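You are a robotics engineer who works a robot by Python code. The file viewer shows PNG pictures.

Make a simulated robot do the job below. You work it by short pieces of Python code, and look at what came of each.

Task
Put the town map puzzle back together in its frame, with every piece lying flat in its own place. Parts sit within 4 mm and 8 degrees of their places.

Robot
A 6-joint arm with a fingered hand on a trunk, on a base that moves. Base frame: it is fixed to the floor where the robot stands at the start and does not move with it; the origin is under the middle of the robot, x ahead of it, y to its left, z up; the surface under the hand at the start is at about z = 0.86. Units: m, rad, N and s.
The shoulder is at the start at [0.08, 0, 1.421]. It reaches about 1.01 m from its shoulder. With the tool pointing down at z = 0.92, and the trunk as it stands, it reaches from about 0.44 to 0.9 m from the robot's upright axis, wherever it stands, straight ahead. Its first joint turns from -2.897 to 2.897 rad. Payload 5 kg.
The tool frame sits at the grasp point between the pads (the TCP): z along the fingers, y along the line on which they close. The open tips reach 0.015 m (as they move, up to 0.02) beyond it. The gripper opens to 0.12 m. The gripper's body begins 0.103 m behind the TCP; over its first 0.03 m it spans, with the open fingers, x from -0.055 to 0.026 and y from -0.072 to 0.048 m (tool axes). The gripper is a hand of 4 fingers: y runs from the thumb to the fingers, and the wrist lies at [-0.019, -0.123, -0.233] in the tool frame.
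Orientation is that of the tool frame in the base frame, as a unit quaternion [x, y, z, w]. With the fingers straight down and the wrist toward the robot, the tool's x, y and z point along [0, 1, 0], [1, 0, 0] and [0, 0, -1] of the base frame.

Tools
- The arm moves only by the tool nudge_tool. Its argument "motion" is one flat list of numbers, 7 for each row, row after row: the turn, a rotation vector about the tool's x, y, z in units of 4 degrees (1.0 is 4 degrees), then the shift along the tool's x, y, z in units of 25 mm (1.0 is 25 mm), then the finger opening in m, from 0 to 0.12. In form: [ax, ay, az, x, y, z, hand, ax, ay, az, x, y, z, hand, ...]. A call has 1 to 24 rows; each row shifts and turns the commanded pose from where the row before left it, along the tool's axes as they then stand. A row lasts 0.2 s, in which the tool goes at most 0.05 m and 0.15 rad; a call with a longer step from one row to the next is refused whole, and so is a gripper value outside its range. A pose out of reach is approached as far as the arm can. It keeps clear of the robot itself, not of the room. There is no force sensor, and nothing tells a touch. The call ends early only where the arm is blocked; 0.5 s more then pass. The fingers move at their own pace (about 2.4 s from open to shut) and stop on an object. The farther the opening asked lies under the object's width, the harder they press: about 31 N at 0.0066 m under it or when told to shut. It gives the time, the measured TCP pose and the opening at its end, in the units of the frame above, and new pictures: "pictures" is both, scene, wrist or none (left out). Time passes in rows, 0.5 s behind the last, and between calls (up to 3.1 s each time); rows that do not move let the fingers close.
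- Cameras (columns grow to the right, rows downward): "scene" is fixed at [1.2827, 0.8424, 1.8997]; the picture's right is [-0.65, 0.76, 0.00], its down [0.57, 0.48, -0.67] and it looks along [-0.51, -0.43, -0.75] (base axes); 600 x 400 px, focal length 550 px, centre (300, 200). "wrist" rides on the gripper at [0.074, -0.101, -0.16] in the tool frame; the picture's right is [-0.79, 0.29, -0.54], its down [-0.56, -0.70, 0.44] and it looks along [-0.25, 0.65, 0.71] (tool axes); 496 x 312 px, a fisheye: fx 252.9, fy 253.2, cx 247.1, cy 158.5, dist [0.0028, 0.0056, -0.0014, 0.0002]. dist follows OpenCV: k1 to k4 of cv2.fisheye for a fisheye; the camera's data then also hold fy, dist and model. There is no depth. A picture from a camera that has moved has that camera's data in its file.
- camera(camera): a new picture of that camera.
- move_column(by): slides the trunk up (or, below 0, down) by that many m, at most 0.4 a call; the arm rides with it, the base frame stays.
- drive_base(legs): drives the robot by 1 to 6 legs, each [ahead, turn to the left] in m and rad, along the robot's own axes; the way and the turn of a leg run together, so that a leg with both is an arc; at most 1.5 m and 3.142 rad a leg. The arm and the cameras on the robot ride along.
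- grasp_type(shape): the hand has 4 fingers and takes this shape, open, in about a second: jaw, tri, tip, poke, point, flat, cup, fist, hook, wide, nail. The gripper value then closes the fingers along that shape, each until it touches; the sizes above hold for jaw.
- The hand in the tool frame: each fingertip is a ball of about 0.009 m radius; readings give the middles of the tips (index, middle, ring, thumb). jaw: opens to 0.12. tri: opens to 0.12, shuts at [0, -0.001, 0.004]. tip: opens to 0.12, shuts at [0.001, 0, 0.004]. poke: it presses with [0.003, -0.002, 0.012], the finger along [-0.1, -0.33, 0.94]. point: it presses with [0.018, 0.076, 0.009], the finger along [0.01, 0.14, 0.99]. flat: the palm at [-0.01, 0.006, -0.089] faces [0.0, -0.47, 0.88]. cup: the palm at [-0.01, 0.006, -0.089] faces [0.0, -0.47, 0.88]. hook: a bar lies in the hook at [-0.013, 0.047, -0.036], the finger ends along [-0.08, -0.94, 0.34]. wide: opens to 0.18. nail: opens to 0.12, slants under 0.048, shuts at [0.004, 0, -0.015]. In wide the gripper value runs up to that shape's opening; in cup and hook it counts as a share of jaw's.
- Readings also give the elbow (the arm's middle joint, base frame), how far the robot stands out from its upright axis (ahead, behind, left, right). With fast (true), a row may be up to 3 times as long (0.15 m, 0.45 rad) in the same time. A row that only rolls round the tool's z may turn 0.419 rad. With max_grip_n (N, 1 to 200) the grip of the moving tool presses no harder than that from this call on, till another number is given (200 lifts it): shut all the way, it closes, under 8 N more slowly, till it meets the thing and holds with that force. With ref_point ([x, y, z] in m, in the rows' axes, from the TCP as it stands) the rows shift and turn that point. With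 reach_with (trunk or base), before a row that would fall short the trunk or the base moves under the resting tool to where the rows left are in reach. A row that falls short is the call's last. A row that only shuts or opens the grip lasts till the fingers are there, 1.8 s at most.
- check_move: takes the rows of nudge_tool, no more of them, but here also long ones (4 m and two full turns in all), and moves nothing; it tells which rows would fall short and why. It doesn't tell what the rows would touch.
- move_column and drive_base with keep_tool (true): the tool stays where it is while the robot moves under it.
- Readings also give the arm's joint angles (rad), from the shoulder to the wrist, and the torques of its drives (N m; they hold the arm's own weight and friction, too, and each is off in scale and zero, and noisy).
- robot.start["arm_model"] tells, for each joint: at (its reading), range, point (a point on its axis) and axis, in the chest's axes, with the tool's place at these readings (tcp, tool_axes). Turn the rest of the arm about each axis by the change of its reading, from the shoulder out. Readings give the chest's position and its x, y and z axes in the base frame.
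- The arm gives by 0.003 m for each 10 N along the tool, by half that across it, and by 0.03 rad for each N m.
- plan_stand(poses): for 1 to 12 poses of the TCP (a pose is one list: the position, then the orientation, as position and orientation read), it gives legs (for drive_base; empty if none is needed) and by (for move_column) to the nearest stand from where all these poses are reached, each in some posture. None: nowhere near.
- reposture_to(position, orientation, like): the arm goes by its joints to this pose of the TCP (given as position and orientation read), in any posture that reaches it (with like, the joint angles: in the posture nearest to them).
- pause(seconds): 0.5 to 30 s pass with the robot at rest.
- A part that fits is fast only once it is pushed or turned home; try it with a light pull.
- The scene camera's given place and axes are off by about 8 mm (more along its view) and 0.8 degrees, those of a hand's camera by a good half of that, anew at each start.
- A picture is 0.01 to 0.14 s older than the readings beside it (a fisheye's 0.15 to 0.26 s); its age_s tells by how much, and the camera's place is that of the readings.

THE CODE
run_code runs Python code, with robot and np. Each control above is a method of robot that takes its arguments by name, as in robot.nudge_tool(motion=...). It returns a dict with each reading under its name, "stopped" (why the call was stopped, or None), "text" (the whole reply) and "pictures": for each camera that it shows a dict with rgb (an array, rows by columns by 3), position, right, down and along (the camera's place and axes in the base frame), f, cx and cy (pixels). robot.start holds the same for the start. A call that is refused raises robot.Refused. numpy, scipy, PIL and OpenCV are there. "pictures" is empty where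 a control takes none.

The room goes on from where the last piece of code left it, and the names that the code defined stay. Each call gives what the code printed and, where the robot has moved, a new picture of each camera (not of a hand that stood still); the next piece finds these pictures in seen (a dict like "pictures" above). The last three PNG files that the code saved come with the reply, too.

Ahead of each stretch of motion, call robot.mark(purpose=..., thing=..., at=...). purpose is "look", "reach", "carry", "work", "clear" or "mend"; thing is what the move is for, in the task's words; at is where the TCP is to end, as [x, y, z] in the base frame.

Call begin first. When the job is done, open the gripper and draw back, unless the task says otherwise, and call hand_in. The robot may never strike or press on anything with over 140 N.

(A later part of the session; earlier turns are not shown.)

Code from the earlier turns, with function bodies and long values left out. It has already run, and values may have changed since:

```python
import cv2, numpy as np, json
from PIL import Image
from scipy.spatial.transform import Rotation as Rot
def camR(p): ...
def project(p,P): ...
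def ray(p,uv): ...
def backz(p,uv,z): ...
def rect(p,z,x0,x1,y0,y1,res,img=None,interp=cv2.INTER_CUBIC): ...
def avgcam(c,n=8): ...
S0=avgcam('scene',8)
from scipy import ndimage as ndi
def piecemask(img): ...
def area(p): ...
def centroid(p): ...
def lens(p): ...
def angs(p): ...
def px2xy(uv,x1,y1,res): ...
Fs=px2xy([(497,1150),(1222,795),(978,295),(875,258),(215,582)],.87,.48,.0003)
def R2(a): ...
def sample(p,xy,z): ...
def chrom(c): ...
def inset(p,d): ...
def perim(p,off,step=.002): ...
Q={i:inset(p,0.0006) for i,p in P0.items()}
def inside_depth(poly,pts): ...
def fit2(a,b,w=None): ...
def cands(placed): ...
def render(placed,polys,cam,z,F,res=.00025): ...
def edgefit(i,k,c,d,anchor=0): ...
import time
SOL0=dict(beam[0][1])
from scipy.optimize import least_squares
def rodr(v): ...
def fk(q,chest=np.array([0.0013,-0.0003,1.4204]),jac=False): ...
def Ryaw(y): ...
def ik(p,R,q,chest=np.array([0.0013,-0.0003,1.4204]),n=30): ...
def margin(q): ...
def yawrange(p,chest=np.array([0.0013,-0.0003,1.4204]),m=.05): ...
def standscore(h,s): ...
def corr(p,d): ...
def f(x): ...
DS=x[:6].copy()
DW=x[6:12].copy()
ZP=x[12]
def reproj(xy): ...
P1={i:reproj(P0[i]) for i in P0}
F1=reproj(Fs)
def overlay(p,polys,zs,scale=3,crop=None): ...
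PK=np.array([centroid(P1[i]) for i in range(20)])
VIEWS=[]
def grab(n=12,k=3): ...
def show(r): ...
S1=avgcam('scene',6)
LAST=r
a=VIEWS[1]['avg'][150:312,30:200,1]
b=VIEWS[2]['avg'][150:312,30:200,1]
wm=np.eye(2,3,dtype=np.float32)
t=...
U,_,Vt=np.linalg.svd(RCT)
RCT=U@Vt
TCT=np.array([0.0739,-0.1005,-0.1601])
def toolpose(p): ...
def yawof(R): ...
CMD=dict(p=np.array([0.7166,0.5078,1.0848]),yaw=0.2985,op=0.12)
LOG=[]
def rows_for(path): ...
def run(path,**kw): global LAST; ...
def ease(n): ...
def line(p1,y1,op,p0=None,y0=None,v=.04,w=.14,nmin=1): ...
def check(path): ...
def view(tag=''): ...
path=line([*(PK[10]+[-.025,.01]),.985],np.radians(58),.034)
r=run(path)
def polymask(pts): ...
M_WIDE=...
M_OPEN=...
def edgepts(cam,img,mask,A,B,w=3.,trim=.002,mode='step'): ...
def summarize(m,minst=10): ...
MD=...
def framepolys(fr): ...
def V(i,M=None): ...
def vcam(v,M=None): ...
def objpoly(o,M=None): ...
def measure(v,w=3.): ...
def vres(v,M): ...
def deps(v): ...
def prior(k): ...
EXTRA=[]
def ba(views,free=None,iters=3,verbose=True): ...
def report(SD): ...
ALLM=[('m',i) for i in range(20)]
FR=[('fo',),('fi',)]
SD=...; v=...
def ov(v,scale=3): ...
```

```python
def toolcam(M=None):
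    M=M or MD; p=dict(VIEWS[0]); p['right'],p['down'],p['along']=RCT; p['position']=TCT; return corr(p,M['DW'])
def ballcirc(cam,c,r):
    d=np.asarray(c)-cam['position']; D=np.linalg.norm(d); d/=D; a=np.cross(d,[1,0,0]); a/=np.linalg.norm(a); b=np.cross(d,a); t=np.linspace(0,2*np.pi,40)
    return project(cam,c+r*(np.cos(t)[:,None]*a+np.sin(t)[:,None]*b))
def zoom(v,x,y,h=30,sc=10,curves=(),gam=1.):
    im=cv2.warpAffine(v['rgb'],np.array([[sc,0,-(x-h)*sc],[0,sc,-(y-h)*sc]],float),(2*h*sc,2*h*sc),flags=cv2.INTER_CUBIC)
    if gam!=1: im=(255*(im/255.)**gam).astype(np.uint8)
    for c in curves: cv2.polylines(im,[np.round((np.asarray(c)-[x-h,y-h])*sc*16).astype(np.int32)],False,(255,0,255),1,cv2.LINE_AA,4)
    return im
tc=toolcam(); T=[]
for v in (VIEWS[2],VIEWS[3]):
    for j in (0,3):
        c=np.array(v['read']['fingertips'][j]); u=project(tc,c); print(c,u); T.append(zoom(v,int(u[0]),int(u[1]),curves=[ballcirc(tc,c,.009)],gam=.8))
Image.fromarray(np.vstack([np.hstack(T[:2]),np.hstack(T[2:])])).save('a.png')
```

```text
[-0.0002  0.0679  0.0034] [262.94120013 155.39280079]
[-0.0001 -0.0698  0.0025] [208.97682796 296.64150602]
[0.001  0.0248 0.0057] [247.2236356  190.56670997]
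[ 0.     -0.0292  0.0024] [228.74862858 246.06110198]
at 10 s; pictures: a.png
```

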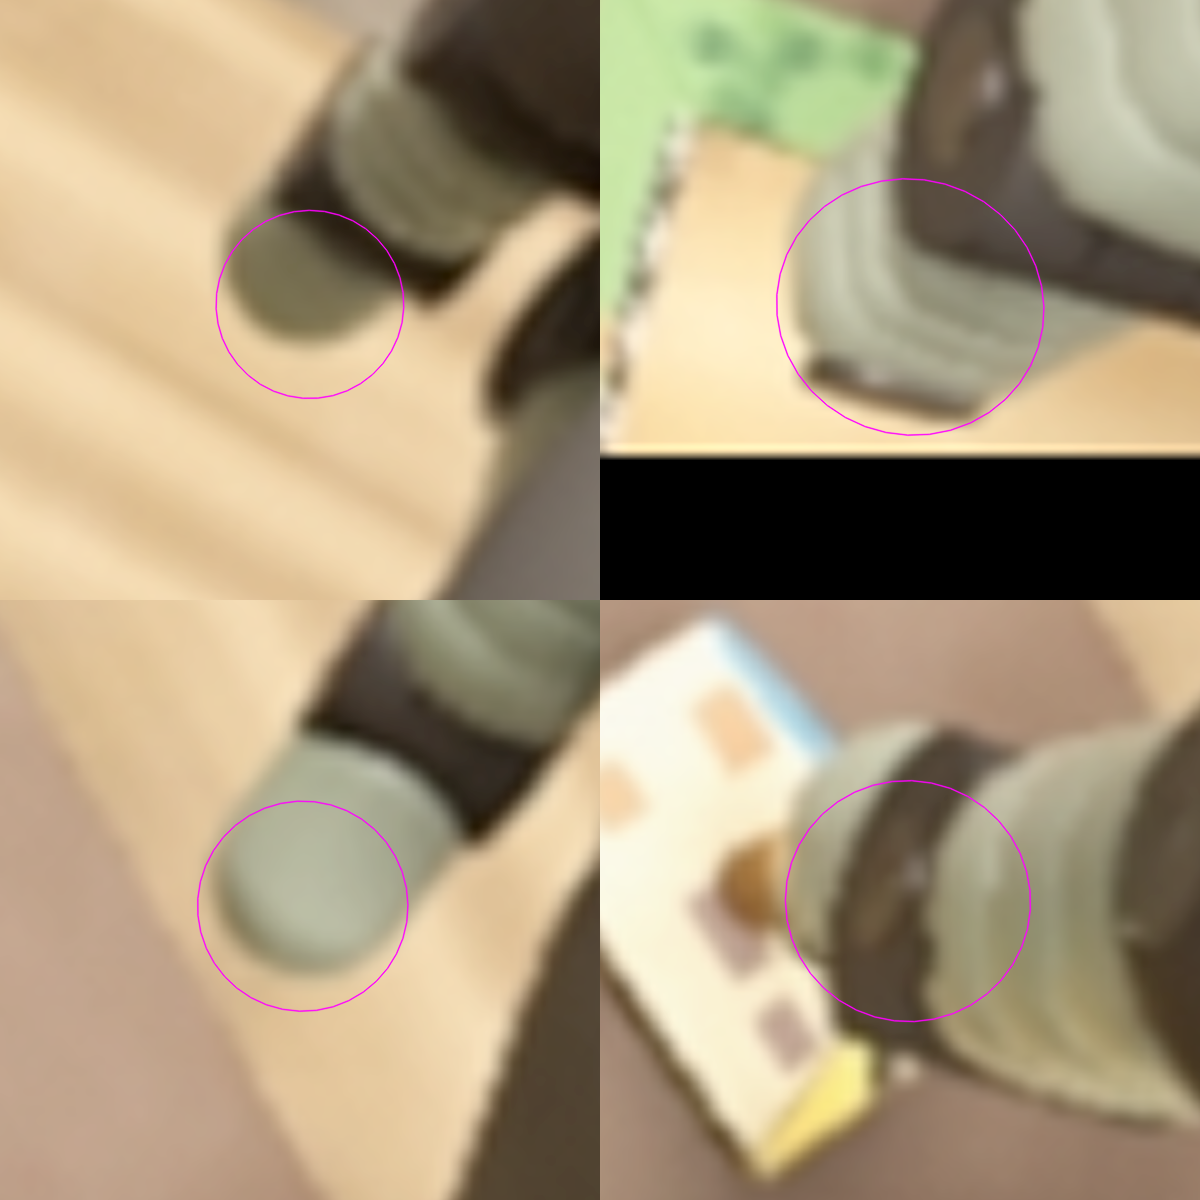

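```python
TIPOBS=[(np.array(VIEWS[3]['read']['fingertips'][0]),np.array([247-30+31.5,190-30+27.0])),(np.array(VIEWS[2]['read']['fingertips'][0]),np.array([262-30+31.0,155-30+25.5]))]
EXTRA=[(lambda M:np.concatenate([(project(toolcam(M),c)-u)/1.2 for c,u in TIPOBS]),{'DW'})]
SD=ba([S0,S1]+VIEWS,iters=4); report(SD); print(EXTRA[0][0](MD)*1.2)
def circ(c,r,z): t=np.linspace(0,2*np.pi,40); return np.c_[c[0]+r*np.cos(t),c[1]+r*np.sin(t),np.full(40,z)]
v=VIEWS[3]; cam=vcam(v); T=[]; zp=MD['zp'][0]
for i in (11,12,13,14,15):
    c=centroid(V(i)); u=project(cam,[*c,zp+.007]); T.append(zoom(v,int(u[0]),int(u[1]),h=14,sc=16,curves=[project(cam,circ(c,.0055,zp)),project(cam,circ(c,.0055,zp+.015))]))
v=VIEWS[0]; cam=vcam(v); i=16;c=centroid(V(i)); u=project(cam,[*c,zp+.007]); T.append(zoom(v,int(u[0]),int(u[1]),h=14,sc=16,curves=[project(cam,circ(c,.0055,zp)),project(cam,circ(c,.0055,zp+.015))]))
Image.fromarray(np.vstack([np.hstack(T[:3]),np.hstack(T[3:])])).save('a.png')
# fingertips in the scene picture
sc_=vcam(S0); T=[]
for v,img in ((VIEWS[0],S0),(VIEWS[1],S1)):
    p,R=toolpose(v); cs=[p+R@np.array(c) for c in v['read']['fingertips']]
    for j in (1,3):
        u=project(sc_,cs[j]); T.append(zoom(img,int(u[0]),int(u[1]),h=20,sc=12,curves=[ballcirc(sc_,c,.009) for c in cs]))
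Image.fromarray(np.vstack([np.hstack(T[:2]),np.hstack(T[2:])])).save('b.png')
```

```text
n 592 mad [0.2, 0.1, 0.4, 0.5, 0.4, 0.5, 2.1]
DW [-2.1  4.7  7.3  3.6  1.2  5.5] +- [1.4 1.2 1.3 0.7 0.8 1.1]
zp [881.8] +- [1.4]
zf [882.5] +- [1.4]
fr [  531.    379.2 -1127.8   240.1   191.2    20.7    25.3] +- [0.6 0.5 1.5 0.5 0.6 0.2 0.6]
bias [ 18.4 115.9  49.6 117.1] +- [54.4 54.  86.9 97.7]
[0.24250764 1.9442364  1.39775233 3.14283079]
at 10 s; pictures: a.png, b.png
```

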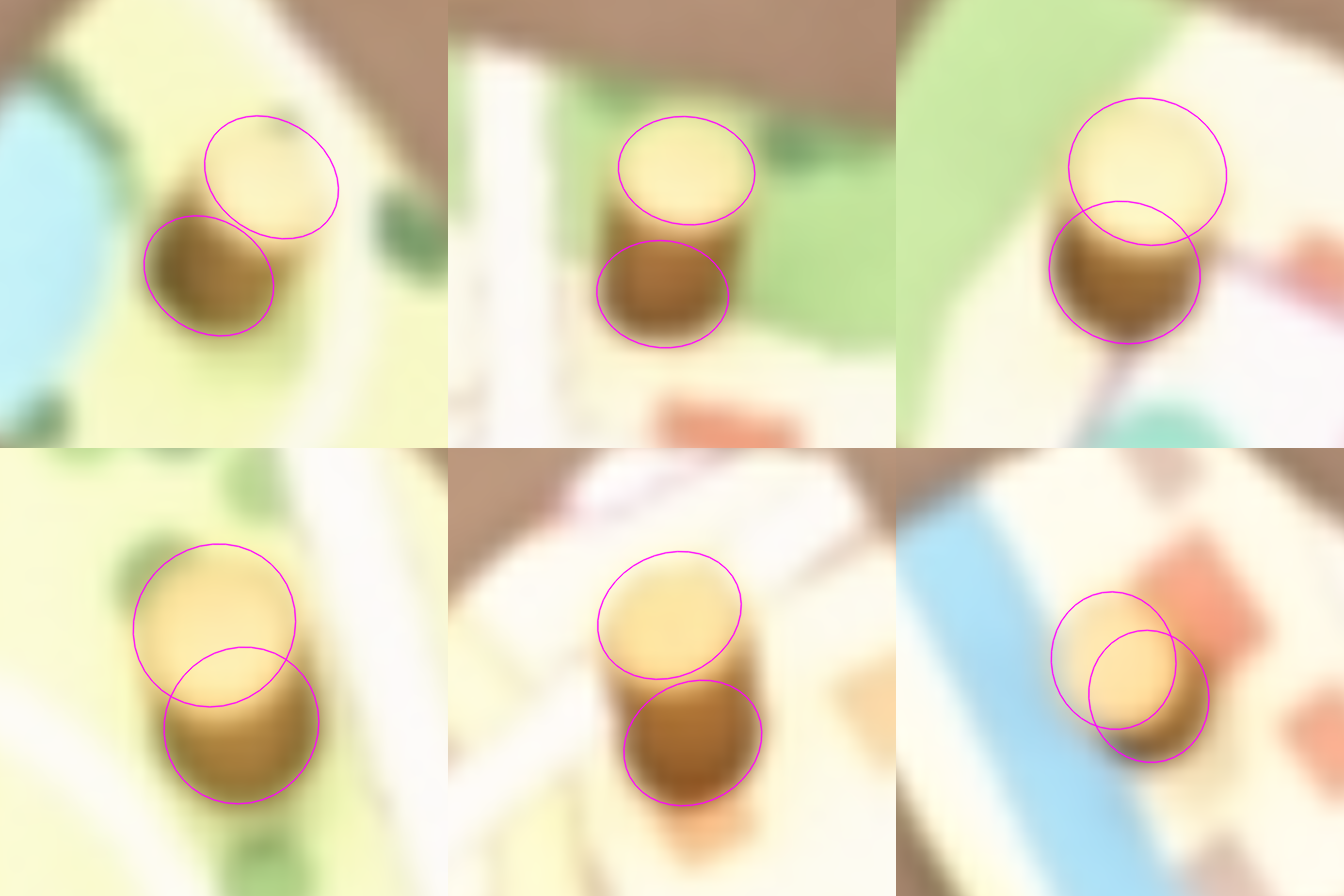

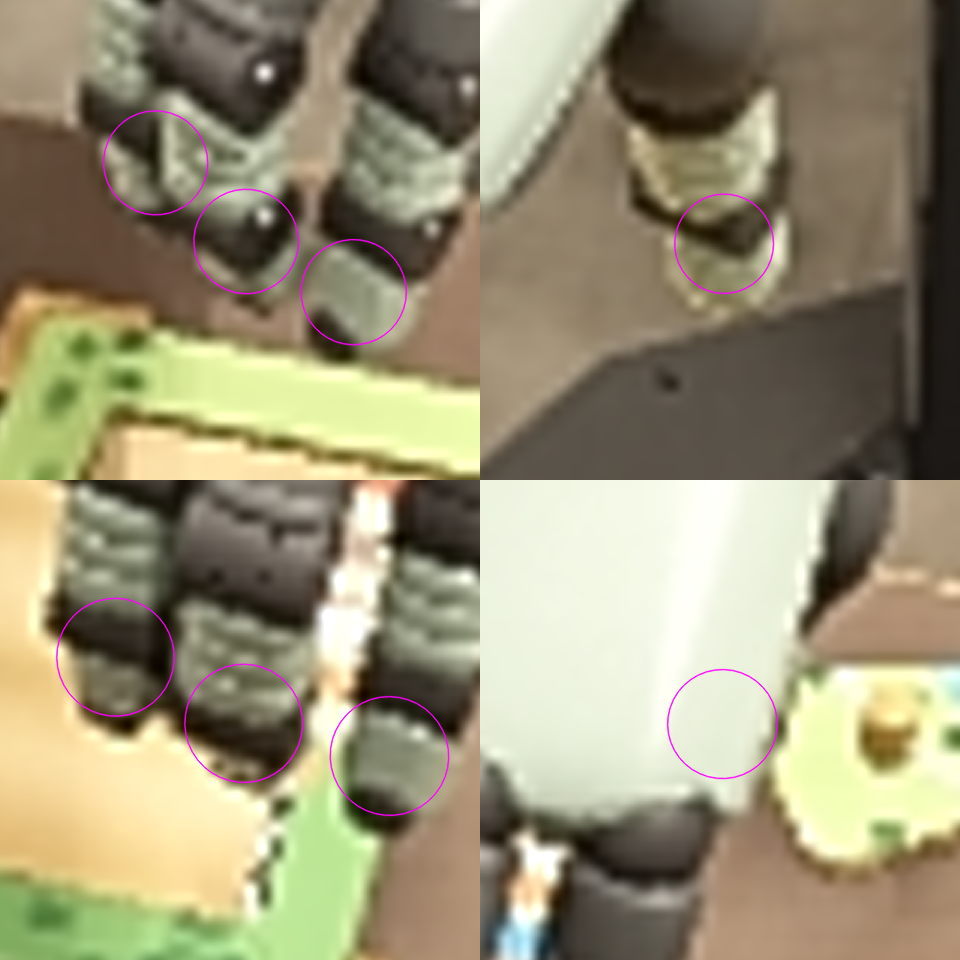

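```python
EXTRA=[(lambda M:np.concatenate([(project(toolcam(M),c)-u)/3. for c,u in TIPOBS]),{'DW'})]
def addview(v,objs,mask):
    v['id']=len(VIEWS)-1 if VIEWS[-1] is v else v['id']; v['objs']=list(objs); v['mask']=mask; MD['C%d'%v['id']]=np.zeros(6)
    for w in (4,2.5,1.5):
        measure(v,w); sd=ba([v],free=['C%d'%v['id']],verbose=False)
    r=vres(v,MD); print('view',v['id'],'n',len(r),'mad %.2f'%(np.median(np.abs(r))*1.48),'pose corr',(MD['C%d'%v['id']]*1e3).round(1))
c=centroid(V(10))
r=run(line([*c,.928],np.radians(58),.024,v=.025)); print(r['fingertips']); v=view('pre10')
addview(v,ALLM+FR,M_OPEN); SD=ba([S0,S1]+VIEWS); report(SD)
print(centroid(V(10)),c)
Image.fromarray(ov(v,3)).save('a.png')
```

```text
t 11.6 rows 4 stop None pos [0.8129, 0.4465, 0.927] err mm [-0.6  0.4 -1. ] rot err mrad [-1.4  2.5  1.1] open 0.0215 chest z 1.4903
[[-0.0002, 0.0211, 0.0051], [-0.0112, -0.0045, -0.0563], [-0.0331, -0.0085, -0.0658], [0.0001, -0.0222, 0.0045]]
view 4 n 62 mad 0.59 pose corr [ 1.6  0.5  1.6 -1.2  0.8  0.2]
n 654 mad [0.2, 0.1, 0.3, 0.5, 0.4, 0.5, 0.4, 1.1]
DW [-2.2  4.4  7.4  3.3  0.6  5.2] +- [1.2 1.1 1.3 1.4 1.2 1.8]
zp [882.] +- [2.5]
zf [882.8] +- [2.5]
fr [  531.2   379.6 -1128.    240.2   191.1    20.8    25.2] +- [0.6 0.5 1.4 0.4 0.6 0.1 0.6]
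bias [ 25.4 124.8  53.1 123.4] +- [47.9 50.  84.6 96. ]
[0.8138398 0.4465264] [0.81346633 0.44609406]
at 12 s; pictures: scene, wrist, a.png
```

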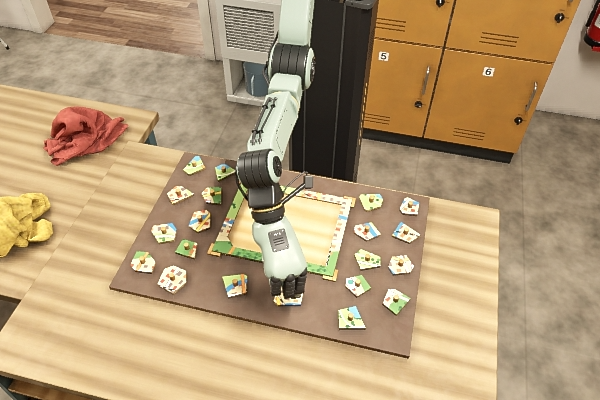

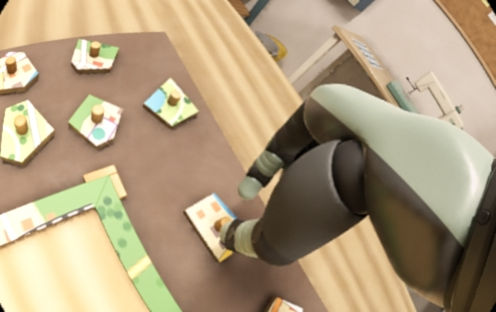

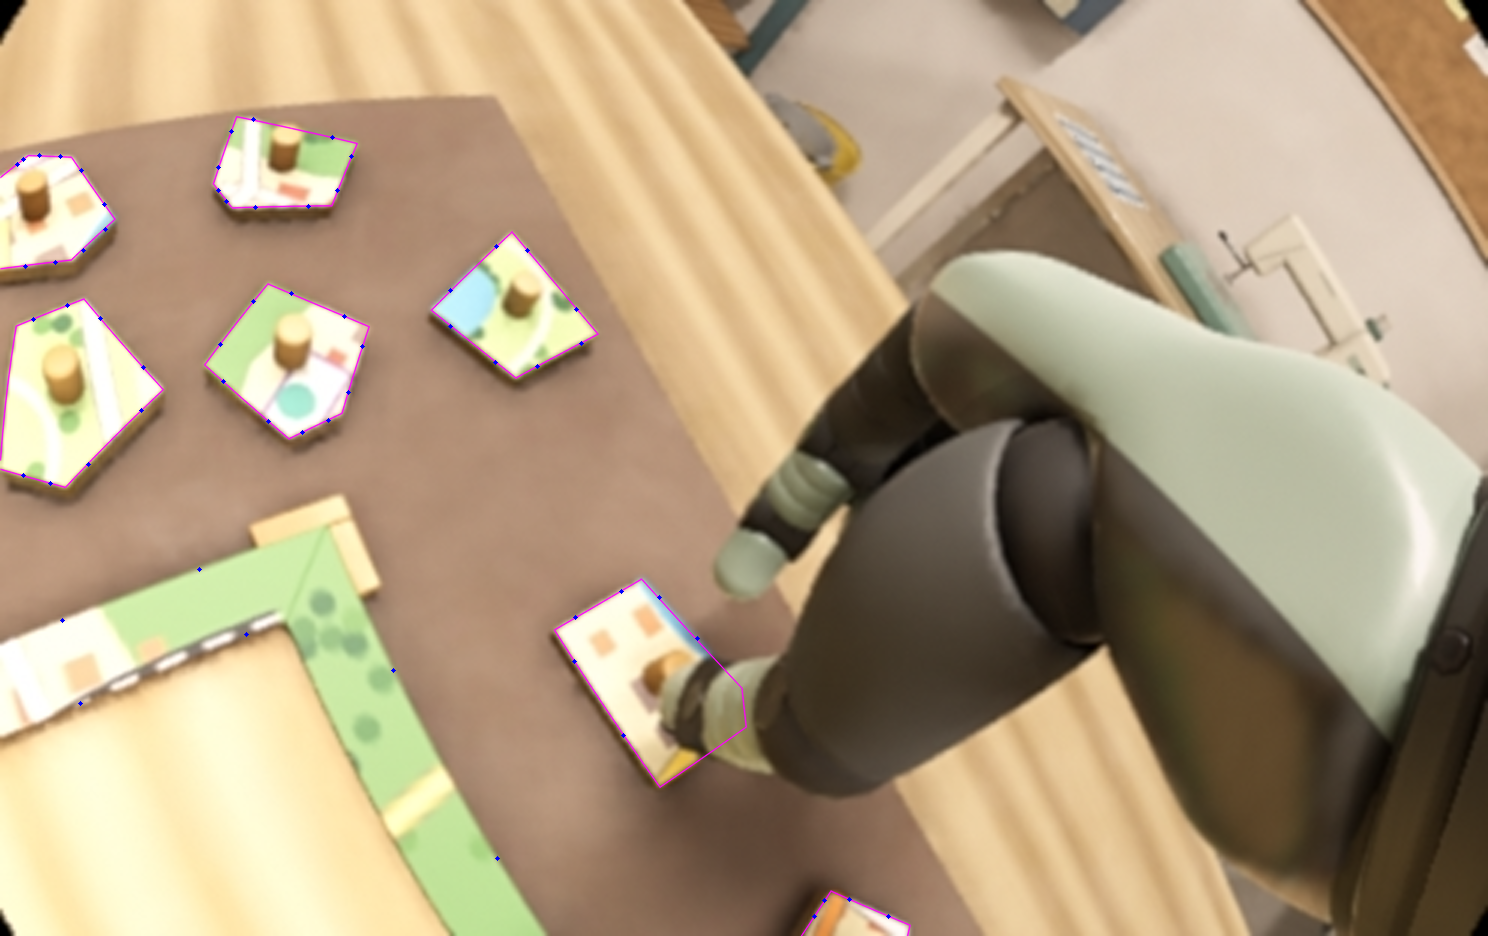

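```python
def truetool(v):
    c=vcam(v); tc=toolcam(); R=camR(c).T@camR(tc); return c['position']-R@tc['position'],R
for v in VIEWS[3:]:
    p,R=truetool(v); print(((p-v['cmd']['p'])*1e3).round(2),(Rot.from_matrix(R@Ryaw(v['cmd']['yaw']).T).as_rotvec()*1e3).round(1))
c=centroid(V(10))
r=run(line([*(c+[.0004,-.0004]),.8995],np.radians(58),.024,v=.012)); print(r['fingertips'],r['joint torques']); v=view('at10')
addview(v,ALLM+FR,M_OPEN); p,R=truetool(v); print(p,c,((p-v['cmd']['p'])*1e3).round(2))
cam=vcam(v); zp=MD['zp'][0]; tc=toolcam()
Image.fromarray(zoom(v,240,212,h=50,sc=10,curves=[project(cam,circ(c,.0055,zp)),project(cam,circ(c,.0055,zp+.013))]+[ballcirc(tc,np.array(r['fingertips'][j]),.009) for j in(0,3)])).save('a.png')
```

```text
[ 1.06 -0.17  1.74] [ 2.9 -5.  -1. ]
[-0.71  0.65  0.23] [-2.   2.3 -0.5]
t 12.8 rows 4 stop None pos [0.8139, 0.4471, 0.9004] err mm [-0.3  1.   0.9] rot err mrad [-1.9  0.6  1.1] open 0.0213 chest z 1.4903
[[-0.0002, 0.0211, 0.0051], [-0.0102, -0.004, -0.0551], [-0.0331, -0.0085, -0.0658], [0.0001, -0.0222, 0.0045]] [0.0, 18.98, -1.46, 13.8, 0.53, 0.86, 0.13]
view 5 n 56 mad 0.53 pose corr [ 1.   0.5 -0.2 -0.9  1.1  1.9]
[0.81416541 0.44706535 0.90190252] [0.8138398 0.4465264] [-0.07  0.94  2.4 ]
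at 13 s; pictures: scene, wrist, a.png
```

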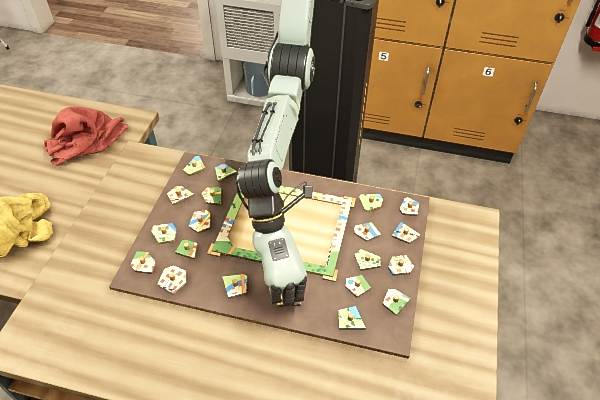

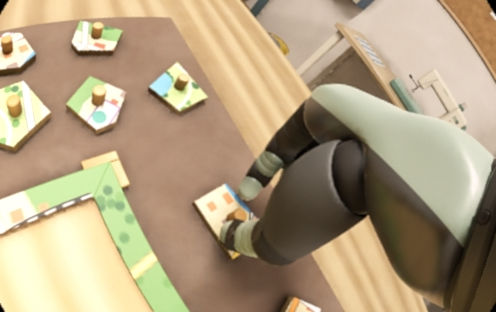

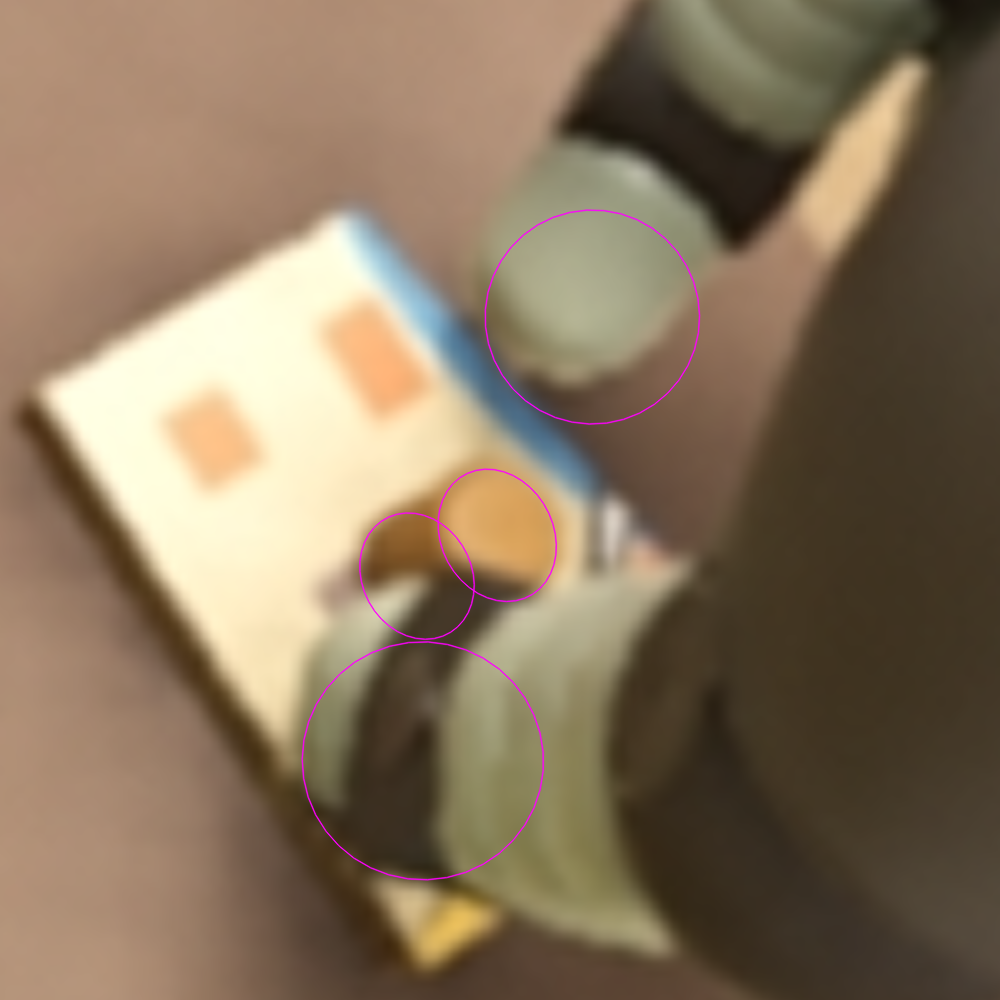

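```python
p=CMD['p']+[0,0,-.0035]; y=CMD['yaw']
r=run([(p,y,.024),(p,y,0.)],max_grip_n=8); print(r['fingertips'],r['joint torques']); v=view('grip10')
addview(v,[o for o in ALLM if o[1]!=10]+FR,M_OPEN); p,R=truetool(v); print(p,c,((p-v['cmd']['p'])*1e3).round(2))
cam=vcam(v); zp=MD['zp'][0]; tc=toolcam()
def outline(cam,P,z=None):
    pts=np.vstack([a+np.linspace(0,1,12)[:,None]*(b-a) for a,b in zip(P,np.roll(P,-1,0))])
    return project(cam,pts if z is None else np.c_[pts,np.full(len(pts),z)])
Image.fromarray(zoom(v,240,212,h=50,sc=10,curves=[outline(cam,V(10),zp),project(cam,circ(c,.0055,zp)),project(cam,circ(c,.0055,zp+.013))]+[ballcirc(tc,np.array(r['fingertips'][j]),.009) for j in(0,3)])).save('a.png')
```

```text
t 14.1 rows 2 stop None pos [0.8141, 0.4463, 0.8958] err mm [-0.1  0.2 -0.2] rot err mrad [-1.9  0.6  1.1] open 0.0052 chest z 1.4903
[[0.0023, 0.0133, 0.0045], [-0.0111, -0.0045, -0.0589], [-0.0328, -0.0088, -0.0688], [0.0, -0.0126, 0.0047]] [-0.37, 19.52, -0.56, 13.15, 0.52, 0.92, 0.24]
view 6 n 50 mad 0.48 pose corr [ 0.5 -1.6  2.   0.   1.2  1.9]
[0.81459168 0.44707294 0.89775912] [0.8138398 0.4465264] [0.35 0.95 1.76]
at 14 s; pictures: scene, wrist, a.png
```

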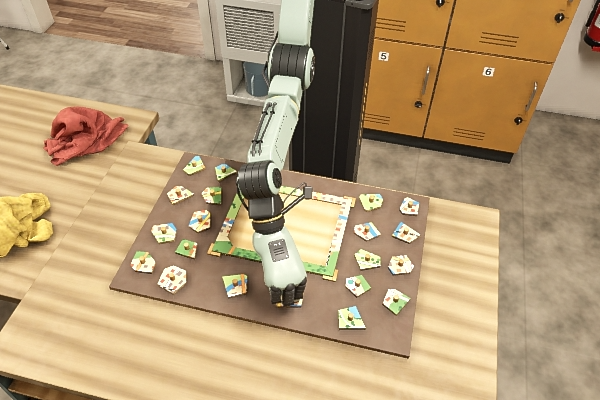

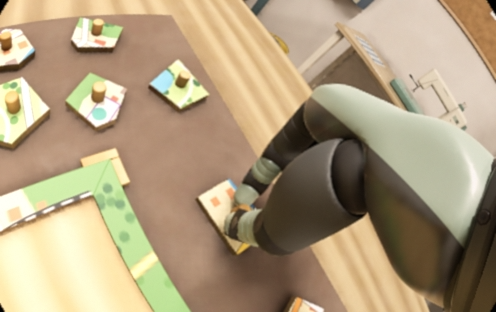

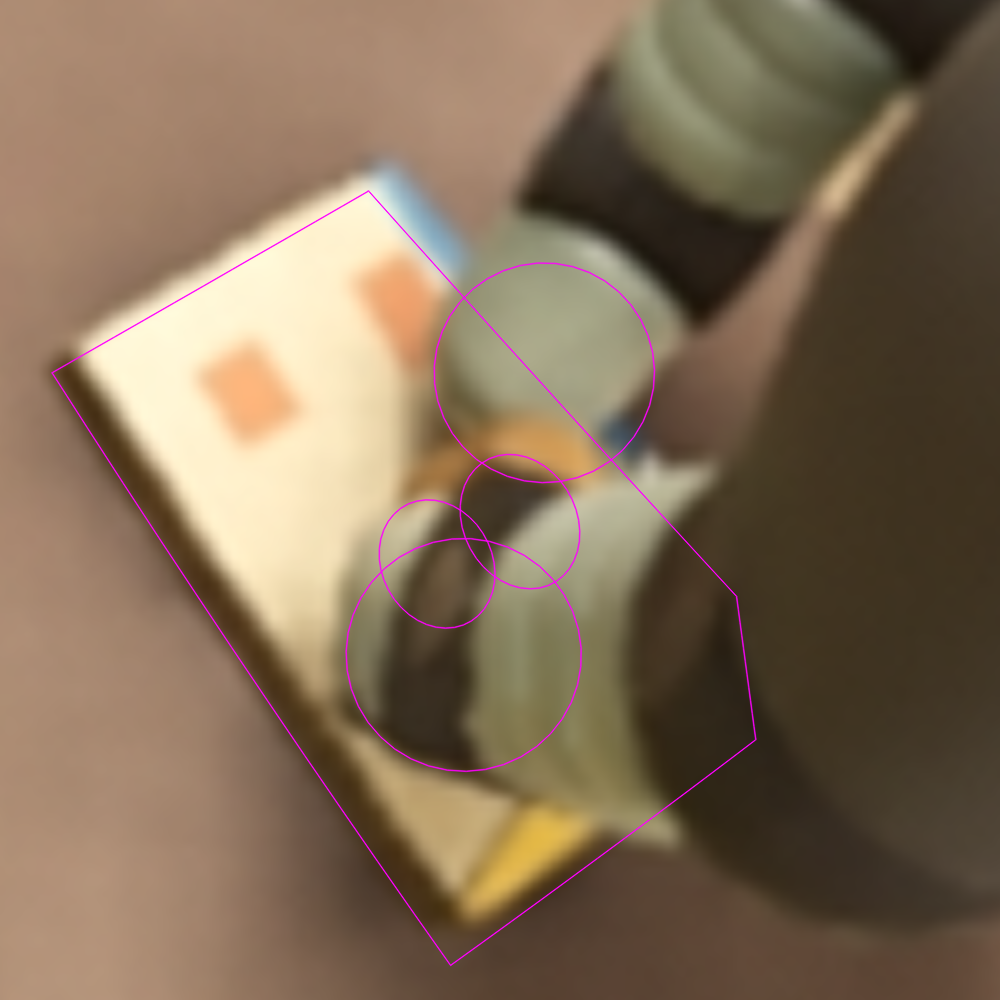

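```python
M_HELD=polymask([(229,222),(231,196),(240,178),(262,143),(303,95),(320,80),(496,150),(496,312),(440,312),(385,270),(365,222),(290,268),(258,250),(236,243),(221,235),(221,216),(229,206)])
def levelframe(v):
    p,R=truetool(v); return p,R@np.array([[0,1,0],[1,0,0],[0,0,-1.]])   # x = tool y, y = tool x, z up
def heldpoly(i,h,v,loc=None):
    """h: x,y,z of the top face's centroid, tilt x, tilt y, turn; in the level tool frame"""
    p,R=levelframe(v); L=V(i)-centroid(V(i)) if loc is None else loc
    if L.shape[1]==2: L=np.c_[L,np.zeros(len(L))]
    return (L@(rodr([h[3],h[4],0])@rodr([0,0,h[5]])).T+h[:3])@R.T+p
def fitheld(v,i,h0,sig,ws=(7,4,2,1.5),minst=10,verbose=True,hinit=None):
    cam=vcam(v); img=v['avg'].astype(np.float32); h=np.array(h0 if hinit is None else hinit,float)
    for w in ws:
        P=heldpoly(i,h,v); obs=[]
        for k in range(len(P)):
            s=summarize(edgepts(cam,img,M_HELD,P[k],P[(k+1)%len(P)],w,trim=.0015),minst)
            if s: obs+=[(k,)+x for x in s]
        A=np.array(obs); k=A[:,0].astype(int); d=ray(cam,A[:,1:3]); sv=np.clip(A[:,5]/.2,0,1)
        def f(h):
            P=heldpoly(i,h,v)-cam['position']; n=np.cross(P[k],P[(k+1)%len(P)]); n/=np.linalg.norm(n,axis=1,keepdims=True)
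            r=(n*d).sum(1)*253
            return np.r_[(r-MD['bias'][0]*(1-sv)-MD['bias'][1]*sv)/(np.hypot(A[:,4],sv*.12)*.6),(h-h0)/sig]
        r=least_squares(f,h,loss='soft_l1',f_scale=2,x_scale=[.001]*3+[.02]*3); h=r.x
    sd=np.sqrt(np.diag(np.linalg.inv(r.jac.T@r.jac)))
    if verbose: print('held',i,'xyz mm',(h[:3]*1e3).round(2),'tilt,turn deg',np.degrees(h[3:]).round(2),'sd',(sd[:3]*1e3).round(2),np.degrees(sd[3:]).round(2),'edges',k[::2],'res',r.fun[:-6].round(1))
    v['hobs']=A; return h
def heldguess(v,i):
    p,R=levelframe(v); x=R.T@(np.r_[centroid(V(i)),MD['zp'][0]]-p); rv=Rot.from_matrix(R.T).as_euler('ZYX')
    n=R.T@[0,0,1]; return np.r_[x,-n[1],n[0],rv[0]]
def heldpic(v,i,h,extra=(),hh=50,sc=10):
    cam=vcam(v); k=lambda z: project(cam,heldpoly(i,h,v,circ([0,0],.0055,z)))
    return zoom(v,240,212,h=hh,sc=sc,curves=[outline(cam,heldpoly(i,h,v)),k(.013)]+list(extra))
h0=heldguess(v,10); print(h0)
h=fitheld(v,10,h0,np.array([.004,.004,.0003,.002,.002,.1]))
h2=fitheld(v,10,h0,np.array([.004,.004,.002,.05,.05,.1]),hinit=h,ws=(2,1.5))
Image.fromarray(heldpic(v,10,h2)).save('a.png')
```

```text
[-8.49271424e-04  3.43152067e-04 -1.57738372e-02 -2.69659051e-04
 -8.19337712e-04 -1.01152992e+00]
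held 10 xyz mm [  3.04  -0.13 -16.2 ] tilt,turn deg [-4.000e-02 -7.000e-02 -5.741e+01] sd [0.15 0.1  0.24] [0.11 0.11 0.21] edges [0 1 3 4] res [ 1.1 -0.5 -1.4 -0.3  0.7  0.2 -0.8 -0.5]
held 10 xyz mm [  3.33  -0.29 -16.5 ] tilt,turn deg [ -1.22  -0.4  -57.62] sd [0.18 0.11 0.31] [0.84 0.39 0.35] edges [0 1 3 4] res [-0.  -0.  -0.3  0.2  0.6 -0.6  0.  -0.1]
at 14 s; pictures: a.png
```

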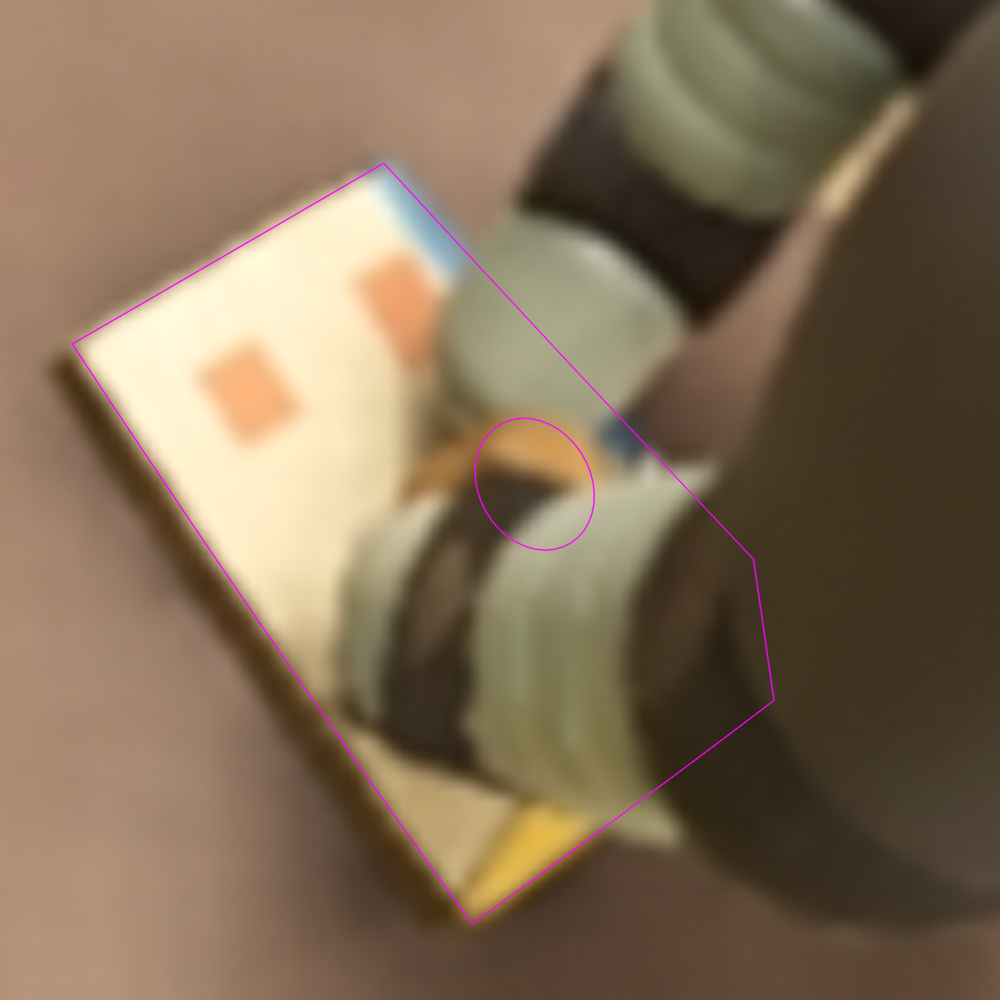

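```python
HELD=h.copy()
def pinch_cam_store(h):
    tc=toolcam(); X=np.array([h[1],h[0],-h[2]]); return camR(tc)@(X-tc['position'])
def pinch_now(Xc):
    tc=toolcam(); X=camR(tc).T@Xc+tc['position']; return np.array([X[1],X[0],-X[2]])
PINCH=pinch_cam_store(h)
# nominal poses in frame coordinates
aF=np.arctan2(*(Fs[1]-Fs[0])[::-1])
for i in range(20):
    th,t=SOL0[i]; g=(R2(th)@centroid(Q[i])+t-Fs[0])@R2(aF)*(.240/.2422); MD['N%d'%i]=np.r_[g,th-aF]
MD['gap']=np.array([.0009,.0009])
def nompoly(i,M=None):
    M=M or MD; g=M['N%d'%i]; return (V(i,M)-PK[i])@R2(g[2]).T+g[:2]
def innerloc(M): return framepolys(np.r_[0,0,0,M['fr'][3:]])[0]
PAIRS=[];FPAIRS=[]
for i in range(20):
    p=nompoly(i)
    for k in range(len(p)):
        a,b=p[k],p[(k+1)%len(p)]; e=(b-a)/np.linalg.norm(b-a); found=False
        for j in list(range(20))+[-1]:
            if j==i: continue
            q=nompoly(j) if j>=0 else innerloc(MD)[::-1]
            for l in range(len(q)):
                c,d=q[l],q[(l+1)%len(q)]; f=(d-c)/np.linalg.norm(d-c)
                if e@f>-.95: continue
                s0=max(0,(d-a)@e); s1=min(np.linalg.norm(b-a),(c-a)@e)
                if s1-s0<.006: continue
                m=a+e*(s0+s1)/2
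                if abs((m-c)@[f[1],-f[0]])>.0045: continue
                found=True
                if j<0 or j>i: (PAIRS if j>=0 else FPAIRS).append((i,k,j,l,s0/np.linalg.norm(b-a),s1/np.linalg.norm(b-a)))
        if not found: print('unmatched',i,k,lens(p)[k])
print(len(PAIRS),len(FPAIRS))
def pairgap(pr,M):
    i,k,j,l,s0,s1=pr; p=nompoly(i,M); q=nompoly(j,M) if j>=0 else innerloc(M)[::-1]
    a,b=p[k],p[(k+1)%len(p)]; c,d=q[l],q[(l+1)%len(q)]; f=(d-c)/np.linalg.norm(d-c); n=np.array([f[1],-f[0]])
    return np.array([(a+(b-a)*s-c)@n for s in (s0,s1)])
def pairterm(pr,sig):
    i,j=pr[0],pr[2]; d={'gap','N%d'%i,'V%d'%i}|({'N%d'%j,'V%d'%j} if j>=0 else {'fr'})
    return (lambda M:(pairgap(pr,M)-M['gap'][int(j<0)])/sig,d)
# first with shapes held fixed, to test the equal-gap idea
def solveN():
    def f(x):
        for i in range(20): MD['N%d'%i]=x[3*i:3*i+3].copy()
        MD['gap']=x[60:].copy(); return np.concatenate([pairgap(pr,MD)-x[60+int(pr[2]<0)] for pr in PAIRS+FPAIRS])*1e3
    r=least_squares(f,np.concatenate([MD['N%d'%i] for i in range(20)]+[MD['gap']]),loss='soft_l1',f_scale=.3); f(r.x); return r
r=solveN(); print('gap',MD['gap'],'rms',r.fun.std(),'mad',np.median(np.abs(r.fun))*1.48)
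for pr,e in zip(PAIRS+FPAIRS,r.fun.reshape(-1,2)):
    if np.abs(e).max()>.55: print(pr[:4],e.round(2),round(lens(V(pr[0]))[pr[1]]*1e3))
im=np.full((1000,1250,3),255,np.uint8)
tp=lambda p: np.round(np.c_[p[:,0]*5000+25,975-p[:,1]*5000]*16).astype(np.int32)
for i in range(20):
    cv2.fillPoly(im,[tp(nompoly(i))],(120,170,220),cv2.LINE_AA,4); cv2.putText(im,str(i),tuple(int(x) for x in tp(MD['N%d'%i][None,:2])[0]//16),0,1,(0,0,0),2)
cv2.polylines(im,[tp(innerloc(MD))],True,(255,0,0),1,cv2.LINE_AA,4); Image.fromarray(im).save('a.png')
```

```text
unmatched 0 1 0.01015606843817323
unmatched 5 5 0.03570170766026633
unmatched 18 3 0.010462208945509036
unmatched 18 5 0.04092571265460054
unmatched 19 1 0.009462976900953567
39 19
gap [-0.00063027  0.00330191] rms 0.4799105834954672 mad 0.23606910852786187
(2, 1, 5, 3) [ 1.18 -0.57] 15
(2, 2, 4, 2) [ 0.84 -0.69] 31
(3, 1, 6, 0) [ 1.95 -0.31] 35
(3, 3, 15, 1) [-0.03  0.64] 34
(4, 4, 15, 3) [ 0.94 -0.93] 30
(4, 5, 8, 0) [ 0.26 -1.37] 31
(5, 0, 19, 0) [-0.71  0.05] 31
(5, 1, 15, 4) [0.57 0.07] 22
(7, 2, 12, 3) [ 0.37 -0.95] 37
(7, 3, 16, 2) [ 1.64 -0.76] 21
(8, 5, 17, 3) [ 0.33 -1.72] 37
(12, 0, 13, 4) [ 1.1  -0.19] 39
(13, 2, 15, 0) [-0.2   0.66] 19
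(13, 3, 19, 4) [ 0.36 -0.76] 34
(7, 0, -1, 1) [-0.67  0.71] 33
(8, 4, -1, 4) [ 1.   -0.19] 44
at 14 s; pictures: a.png
```

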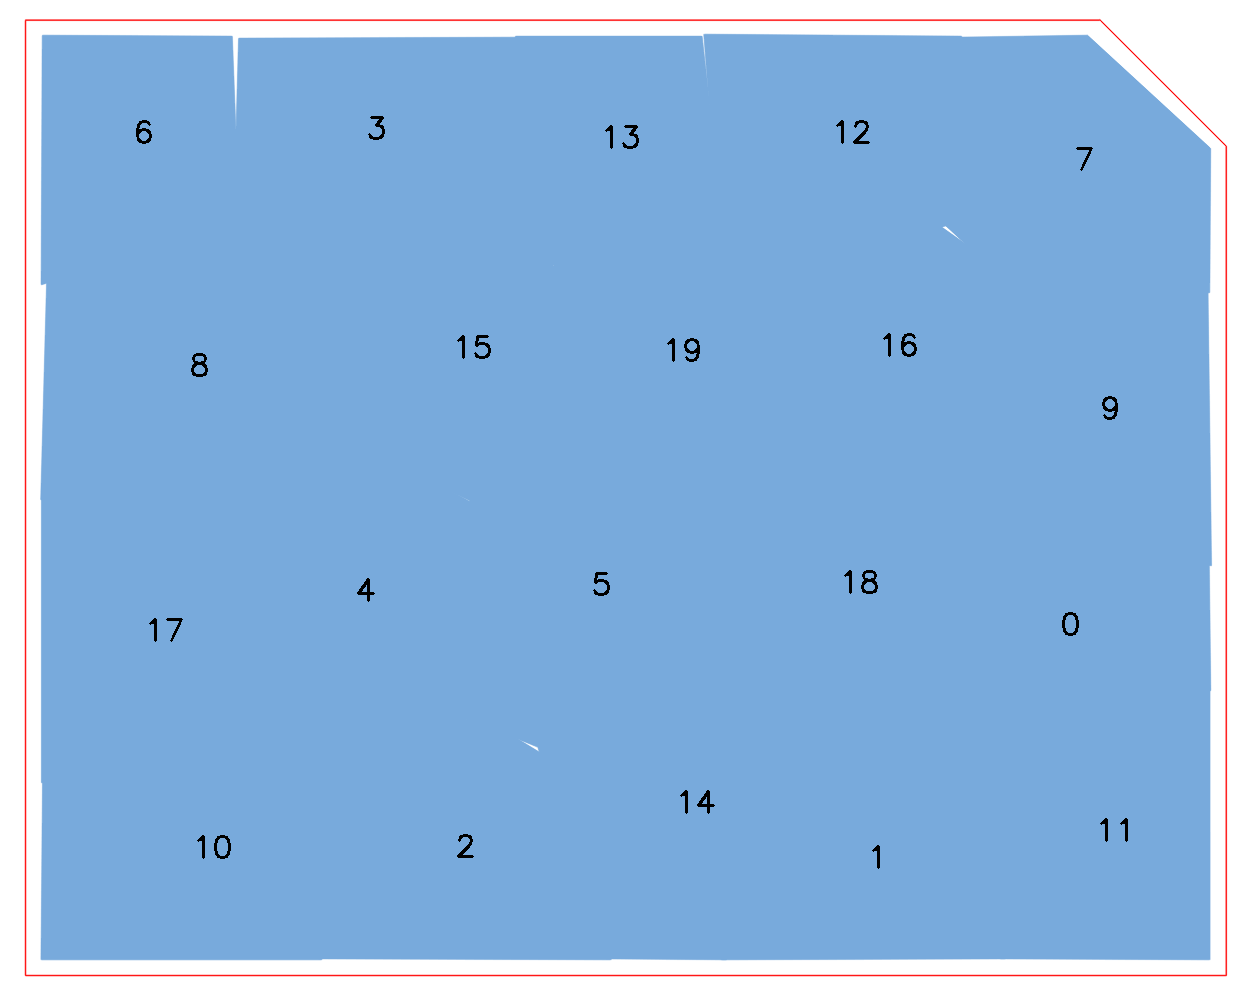

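```python
def pairterm(pr,sig):
    i,j=pr[0],pr[2]; d={'gap','N%d'%i,'V%d'%i}|({'N%d'%j,'V%d'%j} if j>=0 else {'fr'})
    return (lambda M:(pairgap(pr,M)-M['gap'][0])/sig,d)
def solveN():
    def f(x):
        for i in range(20): MD['N%d'%i]=x[3*i:3*i+3].copy()
        MD['gap']=x[60:].copy(); return np.concatenate([pairgap(pr,MD)-x[60] for pr in PAIRS+FPAIRS])*1e3
    r=least_squares(f,np.concatenate([MD['N%d'%i] for i in range(20)]+[MD['gap'][:1]]),loss='soft_l1',f_scale=.3); f(r.x); return r
def match():
    global PAIRS,FPAIRS
    PAIRS=[];FPAIRS=[]
    for i in range(20):
        p=nompoly(i)
        for k in range(len(p)):
            a,b=p[k],p[(k+1)%len(p)]; L=np.linalg.norm(b-a); e=(b-a)/L; found=False
            for j in list(range(20))+[-1]:
                if j==i: continue
                q=nompoly(j) if j>=0 else innerloc(MD)[::-1]
                for l in range(len(q)):
                    c,d=q[l],q[(l+1)%len(q)]; f=(d-c)/np.linalg.norm(d-c)
                    if e@f>-.93: continue
                    s0=max(0,(d-a)@e); s1=min(L,(c-a)@e)
                    if s1-s0<.005: continue
                    if abs((a+e*(s0+s1)/2-c)@[f[1],-f[0]]-.001)>.003: continue
                    found=True
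                    if j<0 or j>i: (PAIRS if j>=0 else FPAIRS).append((i,k,j,l,s0/L,s1/L))
            if not found: print('unmatched',i,k,lens(p)[k])
solveN(); match(); r=solveN(); print(len(PAIRS),len(FPAIRS),'gap',MD['gap'],'mad',np.median(np.abs(r.fun))*1.48)
for v in VIEWS:
    if v['id']<6: v['skip']={(('fi',),4)}
TIPT=EXTRA[0]
EXTRA=[TIPT]+[pairterm(pr,.00008) for pr in PAIRS+FPAIRS]
def global_fit(remeasure=True,iters=4):
    if remeasure:
        for v in [S0,S1]+VIEWS:
            if 'objs' in v: measure(v,1.5)
    return ba([S0,S1]+[v for v in VIEWS if 'objs' in v],iters=iters,verbose=False)
t0=time.time()
for _ in range(2): SD=global_fit()
report(SD); print('gap',MD['gap'],SD['gap'],time.time()-t0); print([round(float(np.median(np.abs(vres(v,MD)))*1.48),2) for v in [S0]+VIEWS])
print('pinch',pinch_now(PINCH))
def layoutpic():
    im=np.full((1000,1250,3),0,np.uint8)
    tp=lambda p: np.round(np.c_[p[:,0]*5000+25,975-p[:,1]*5000]*16).astype(np.int32)
    for i in range(20):
        cv2.fillPoly(im,[tp(nompoly(i))],(120,170,220),cv2.LINE_AA,4); cv2.putText(im,str(i),tuple(int(x) for x in tp(MD['N%d'%i][None,:2])[0]//16),0,1,(0,0,0),2)
    cv2.polylines(im,[tp(innerloc(MD))],True,(255,0,0),1,cv2.LINE_AA,4); return im
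Image.fromarray(layoutpic()).save('a.png')
print([(x[0],x[1]) for v in VIEWS for x in v['obs'][::2] if x[0][0]=='fi'])
```

```text
unmatched 0 1 0.010156068438173214
unmatched 18 3 0.010462208945509022
unmatched 19 1 0.009462976900953565
40 19 gap [0.0008585] mad 0.25328395040187995
DW [-1.7  4.3  7.1  3.2  0.2  5.4] +- [1.  1.  1.1 1.4 1.2 1.8]
zp [880.7] +- [2.5]
zf [881.6] +- [2.5]
fr [  531.4   379.9 -1128.8   240.7   191.1    20.7    24.6] +- [0.5 0.4 1.4 0.4 0.5 0.2 0.5]
bias [ 64.8 141.6 105.  131.7] +- [43.1 46.2 77.6 88.2]
gap [0.00097044] [0.00013561] 8.286956787109375
[0.44, 0.39, 0.54, 0.47, 0.43, 0.35, 0.39, 0.32]
pinch [ 3.30666218e-03  7.04533831e-05 -1.62685001e-02]
[(('fi',), 0), (('fi',), 1), (('fi',), 2), (('fi',), 0), (('fi',), 0), (('fi',), 0)]
at 14 s; pictures: a.png
```

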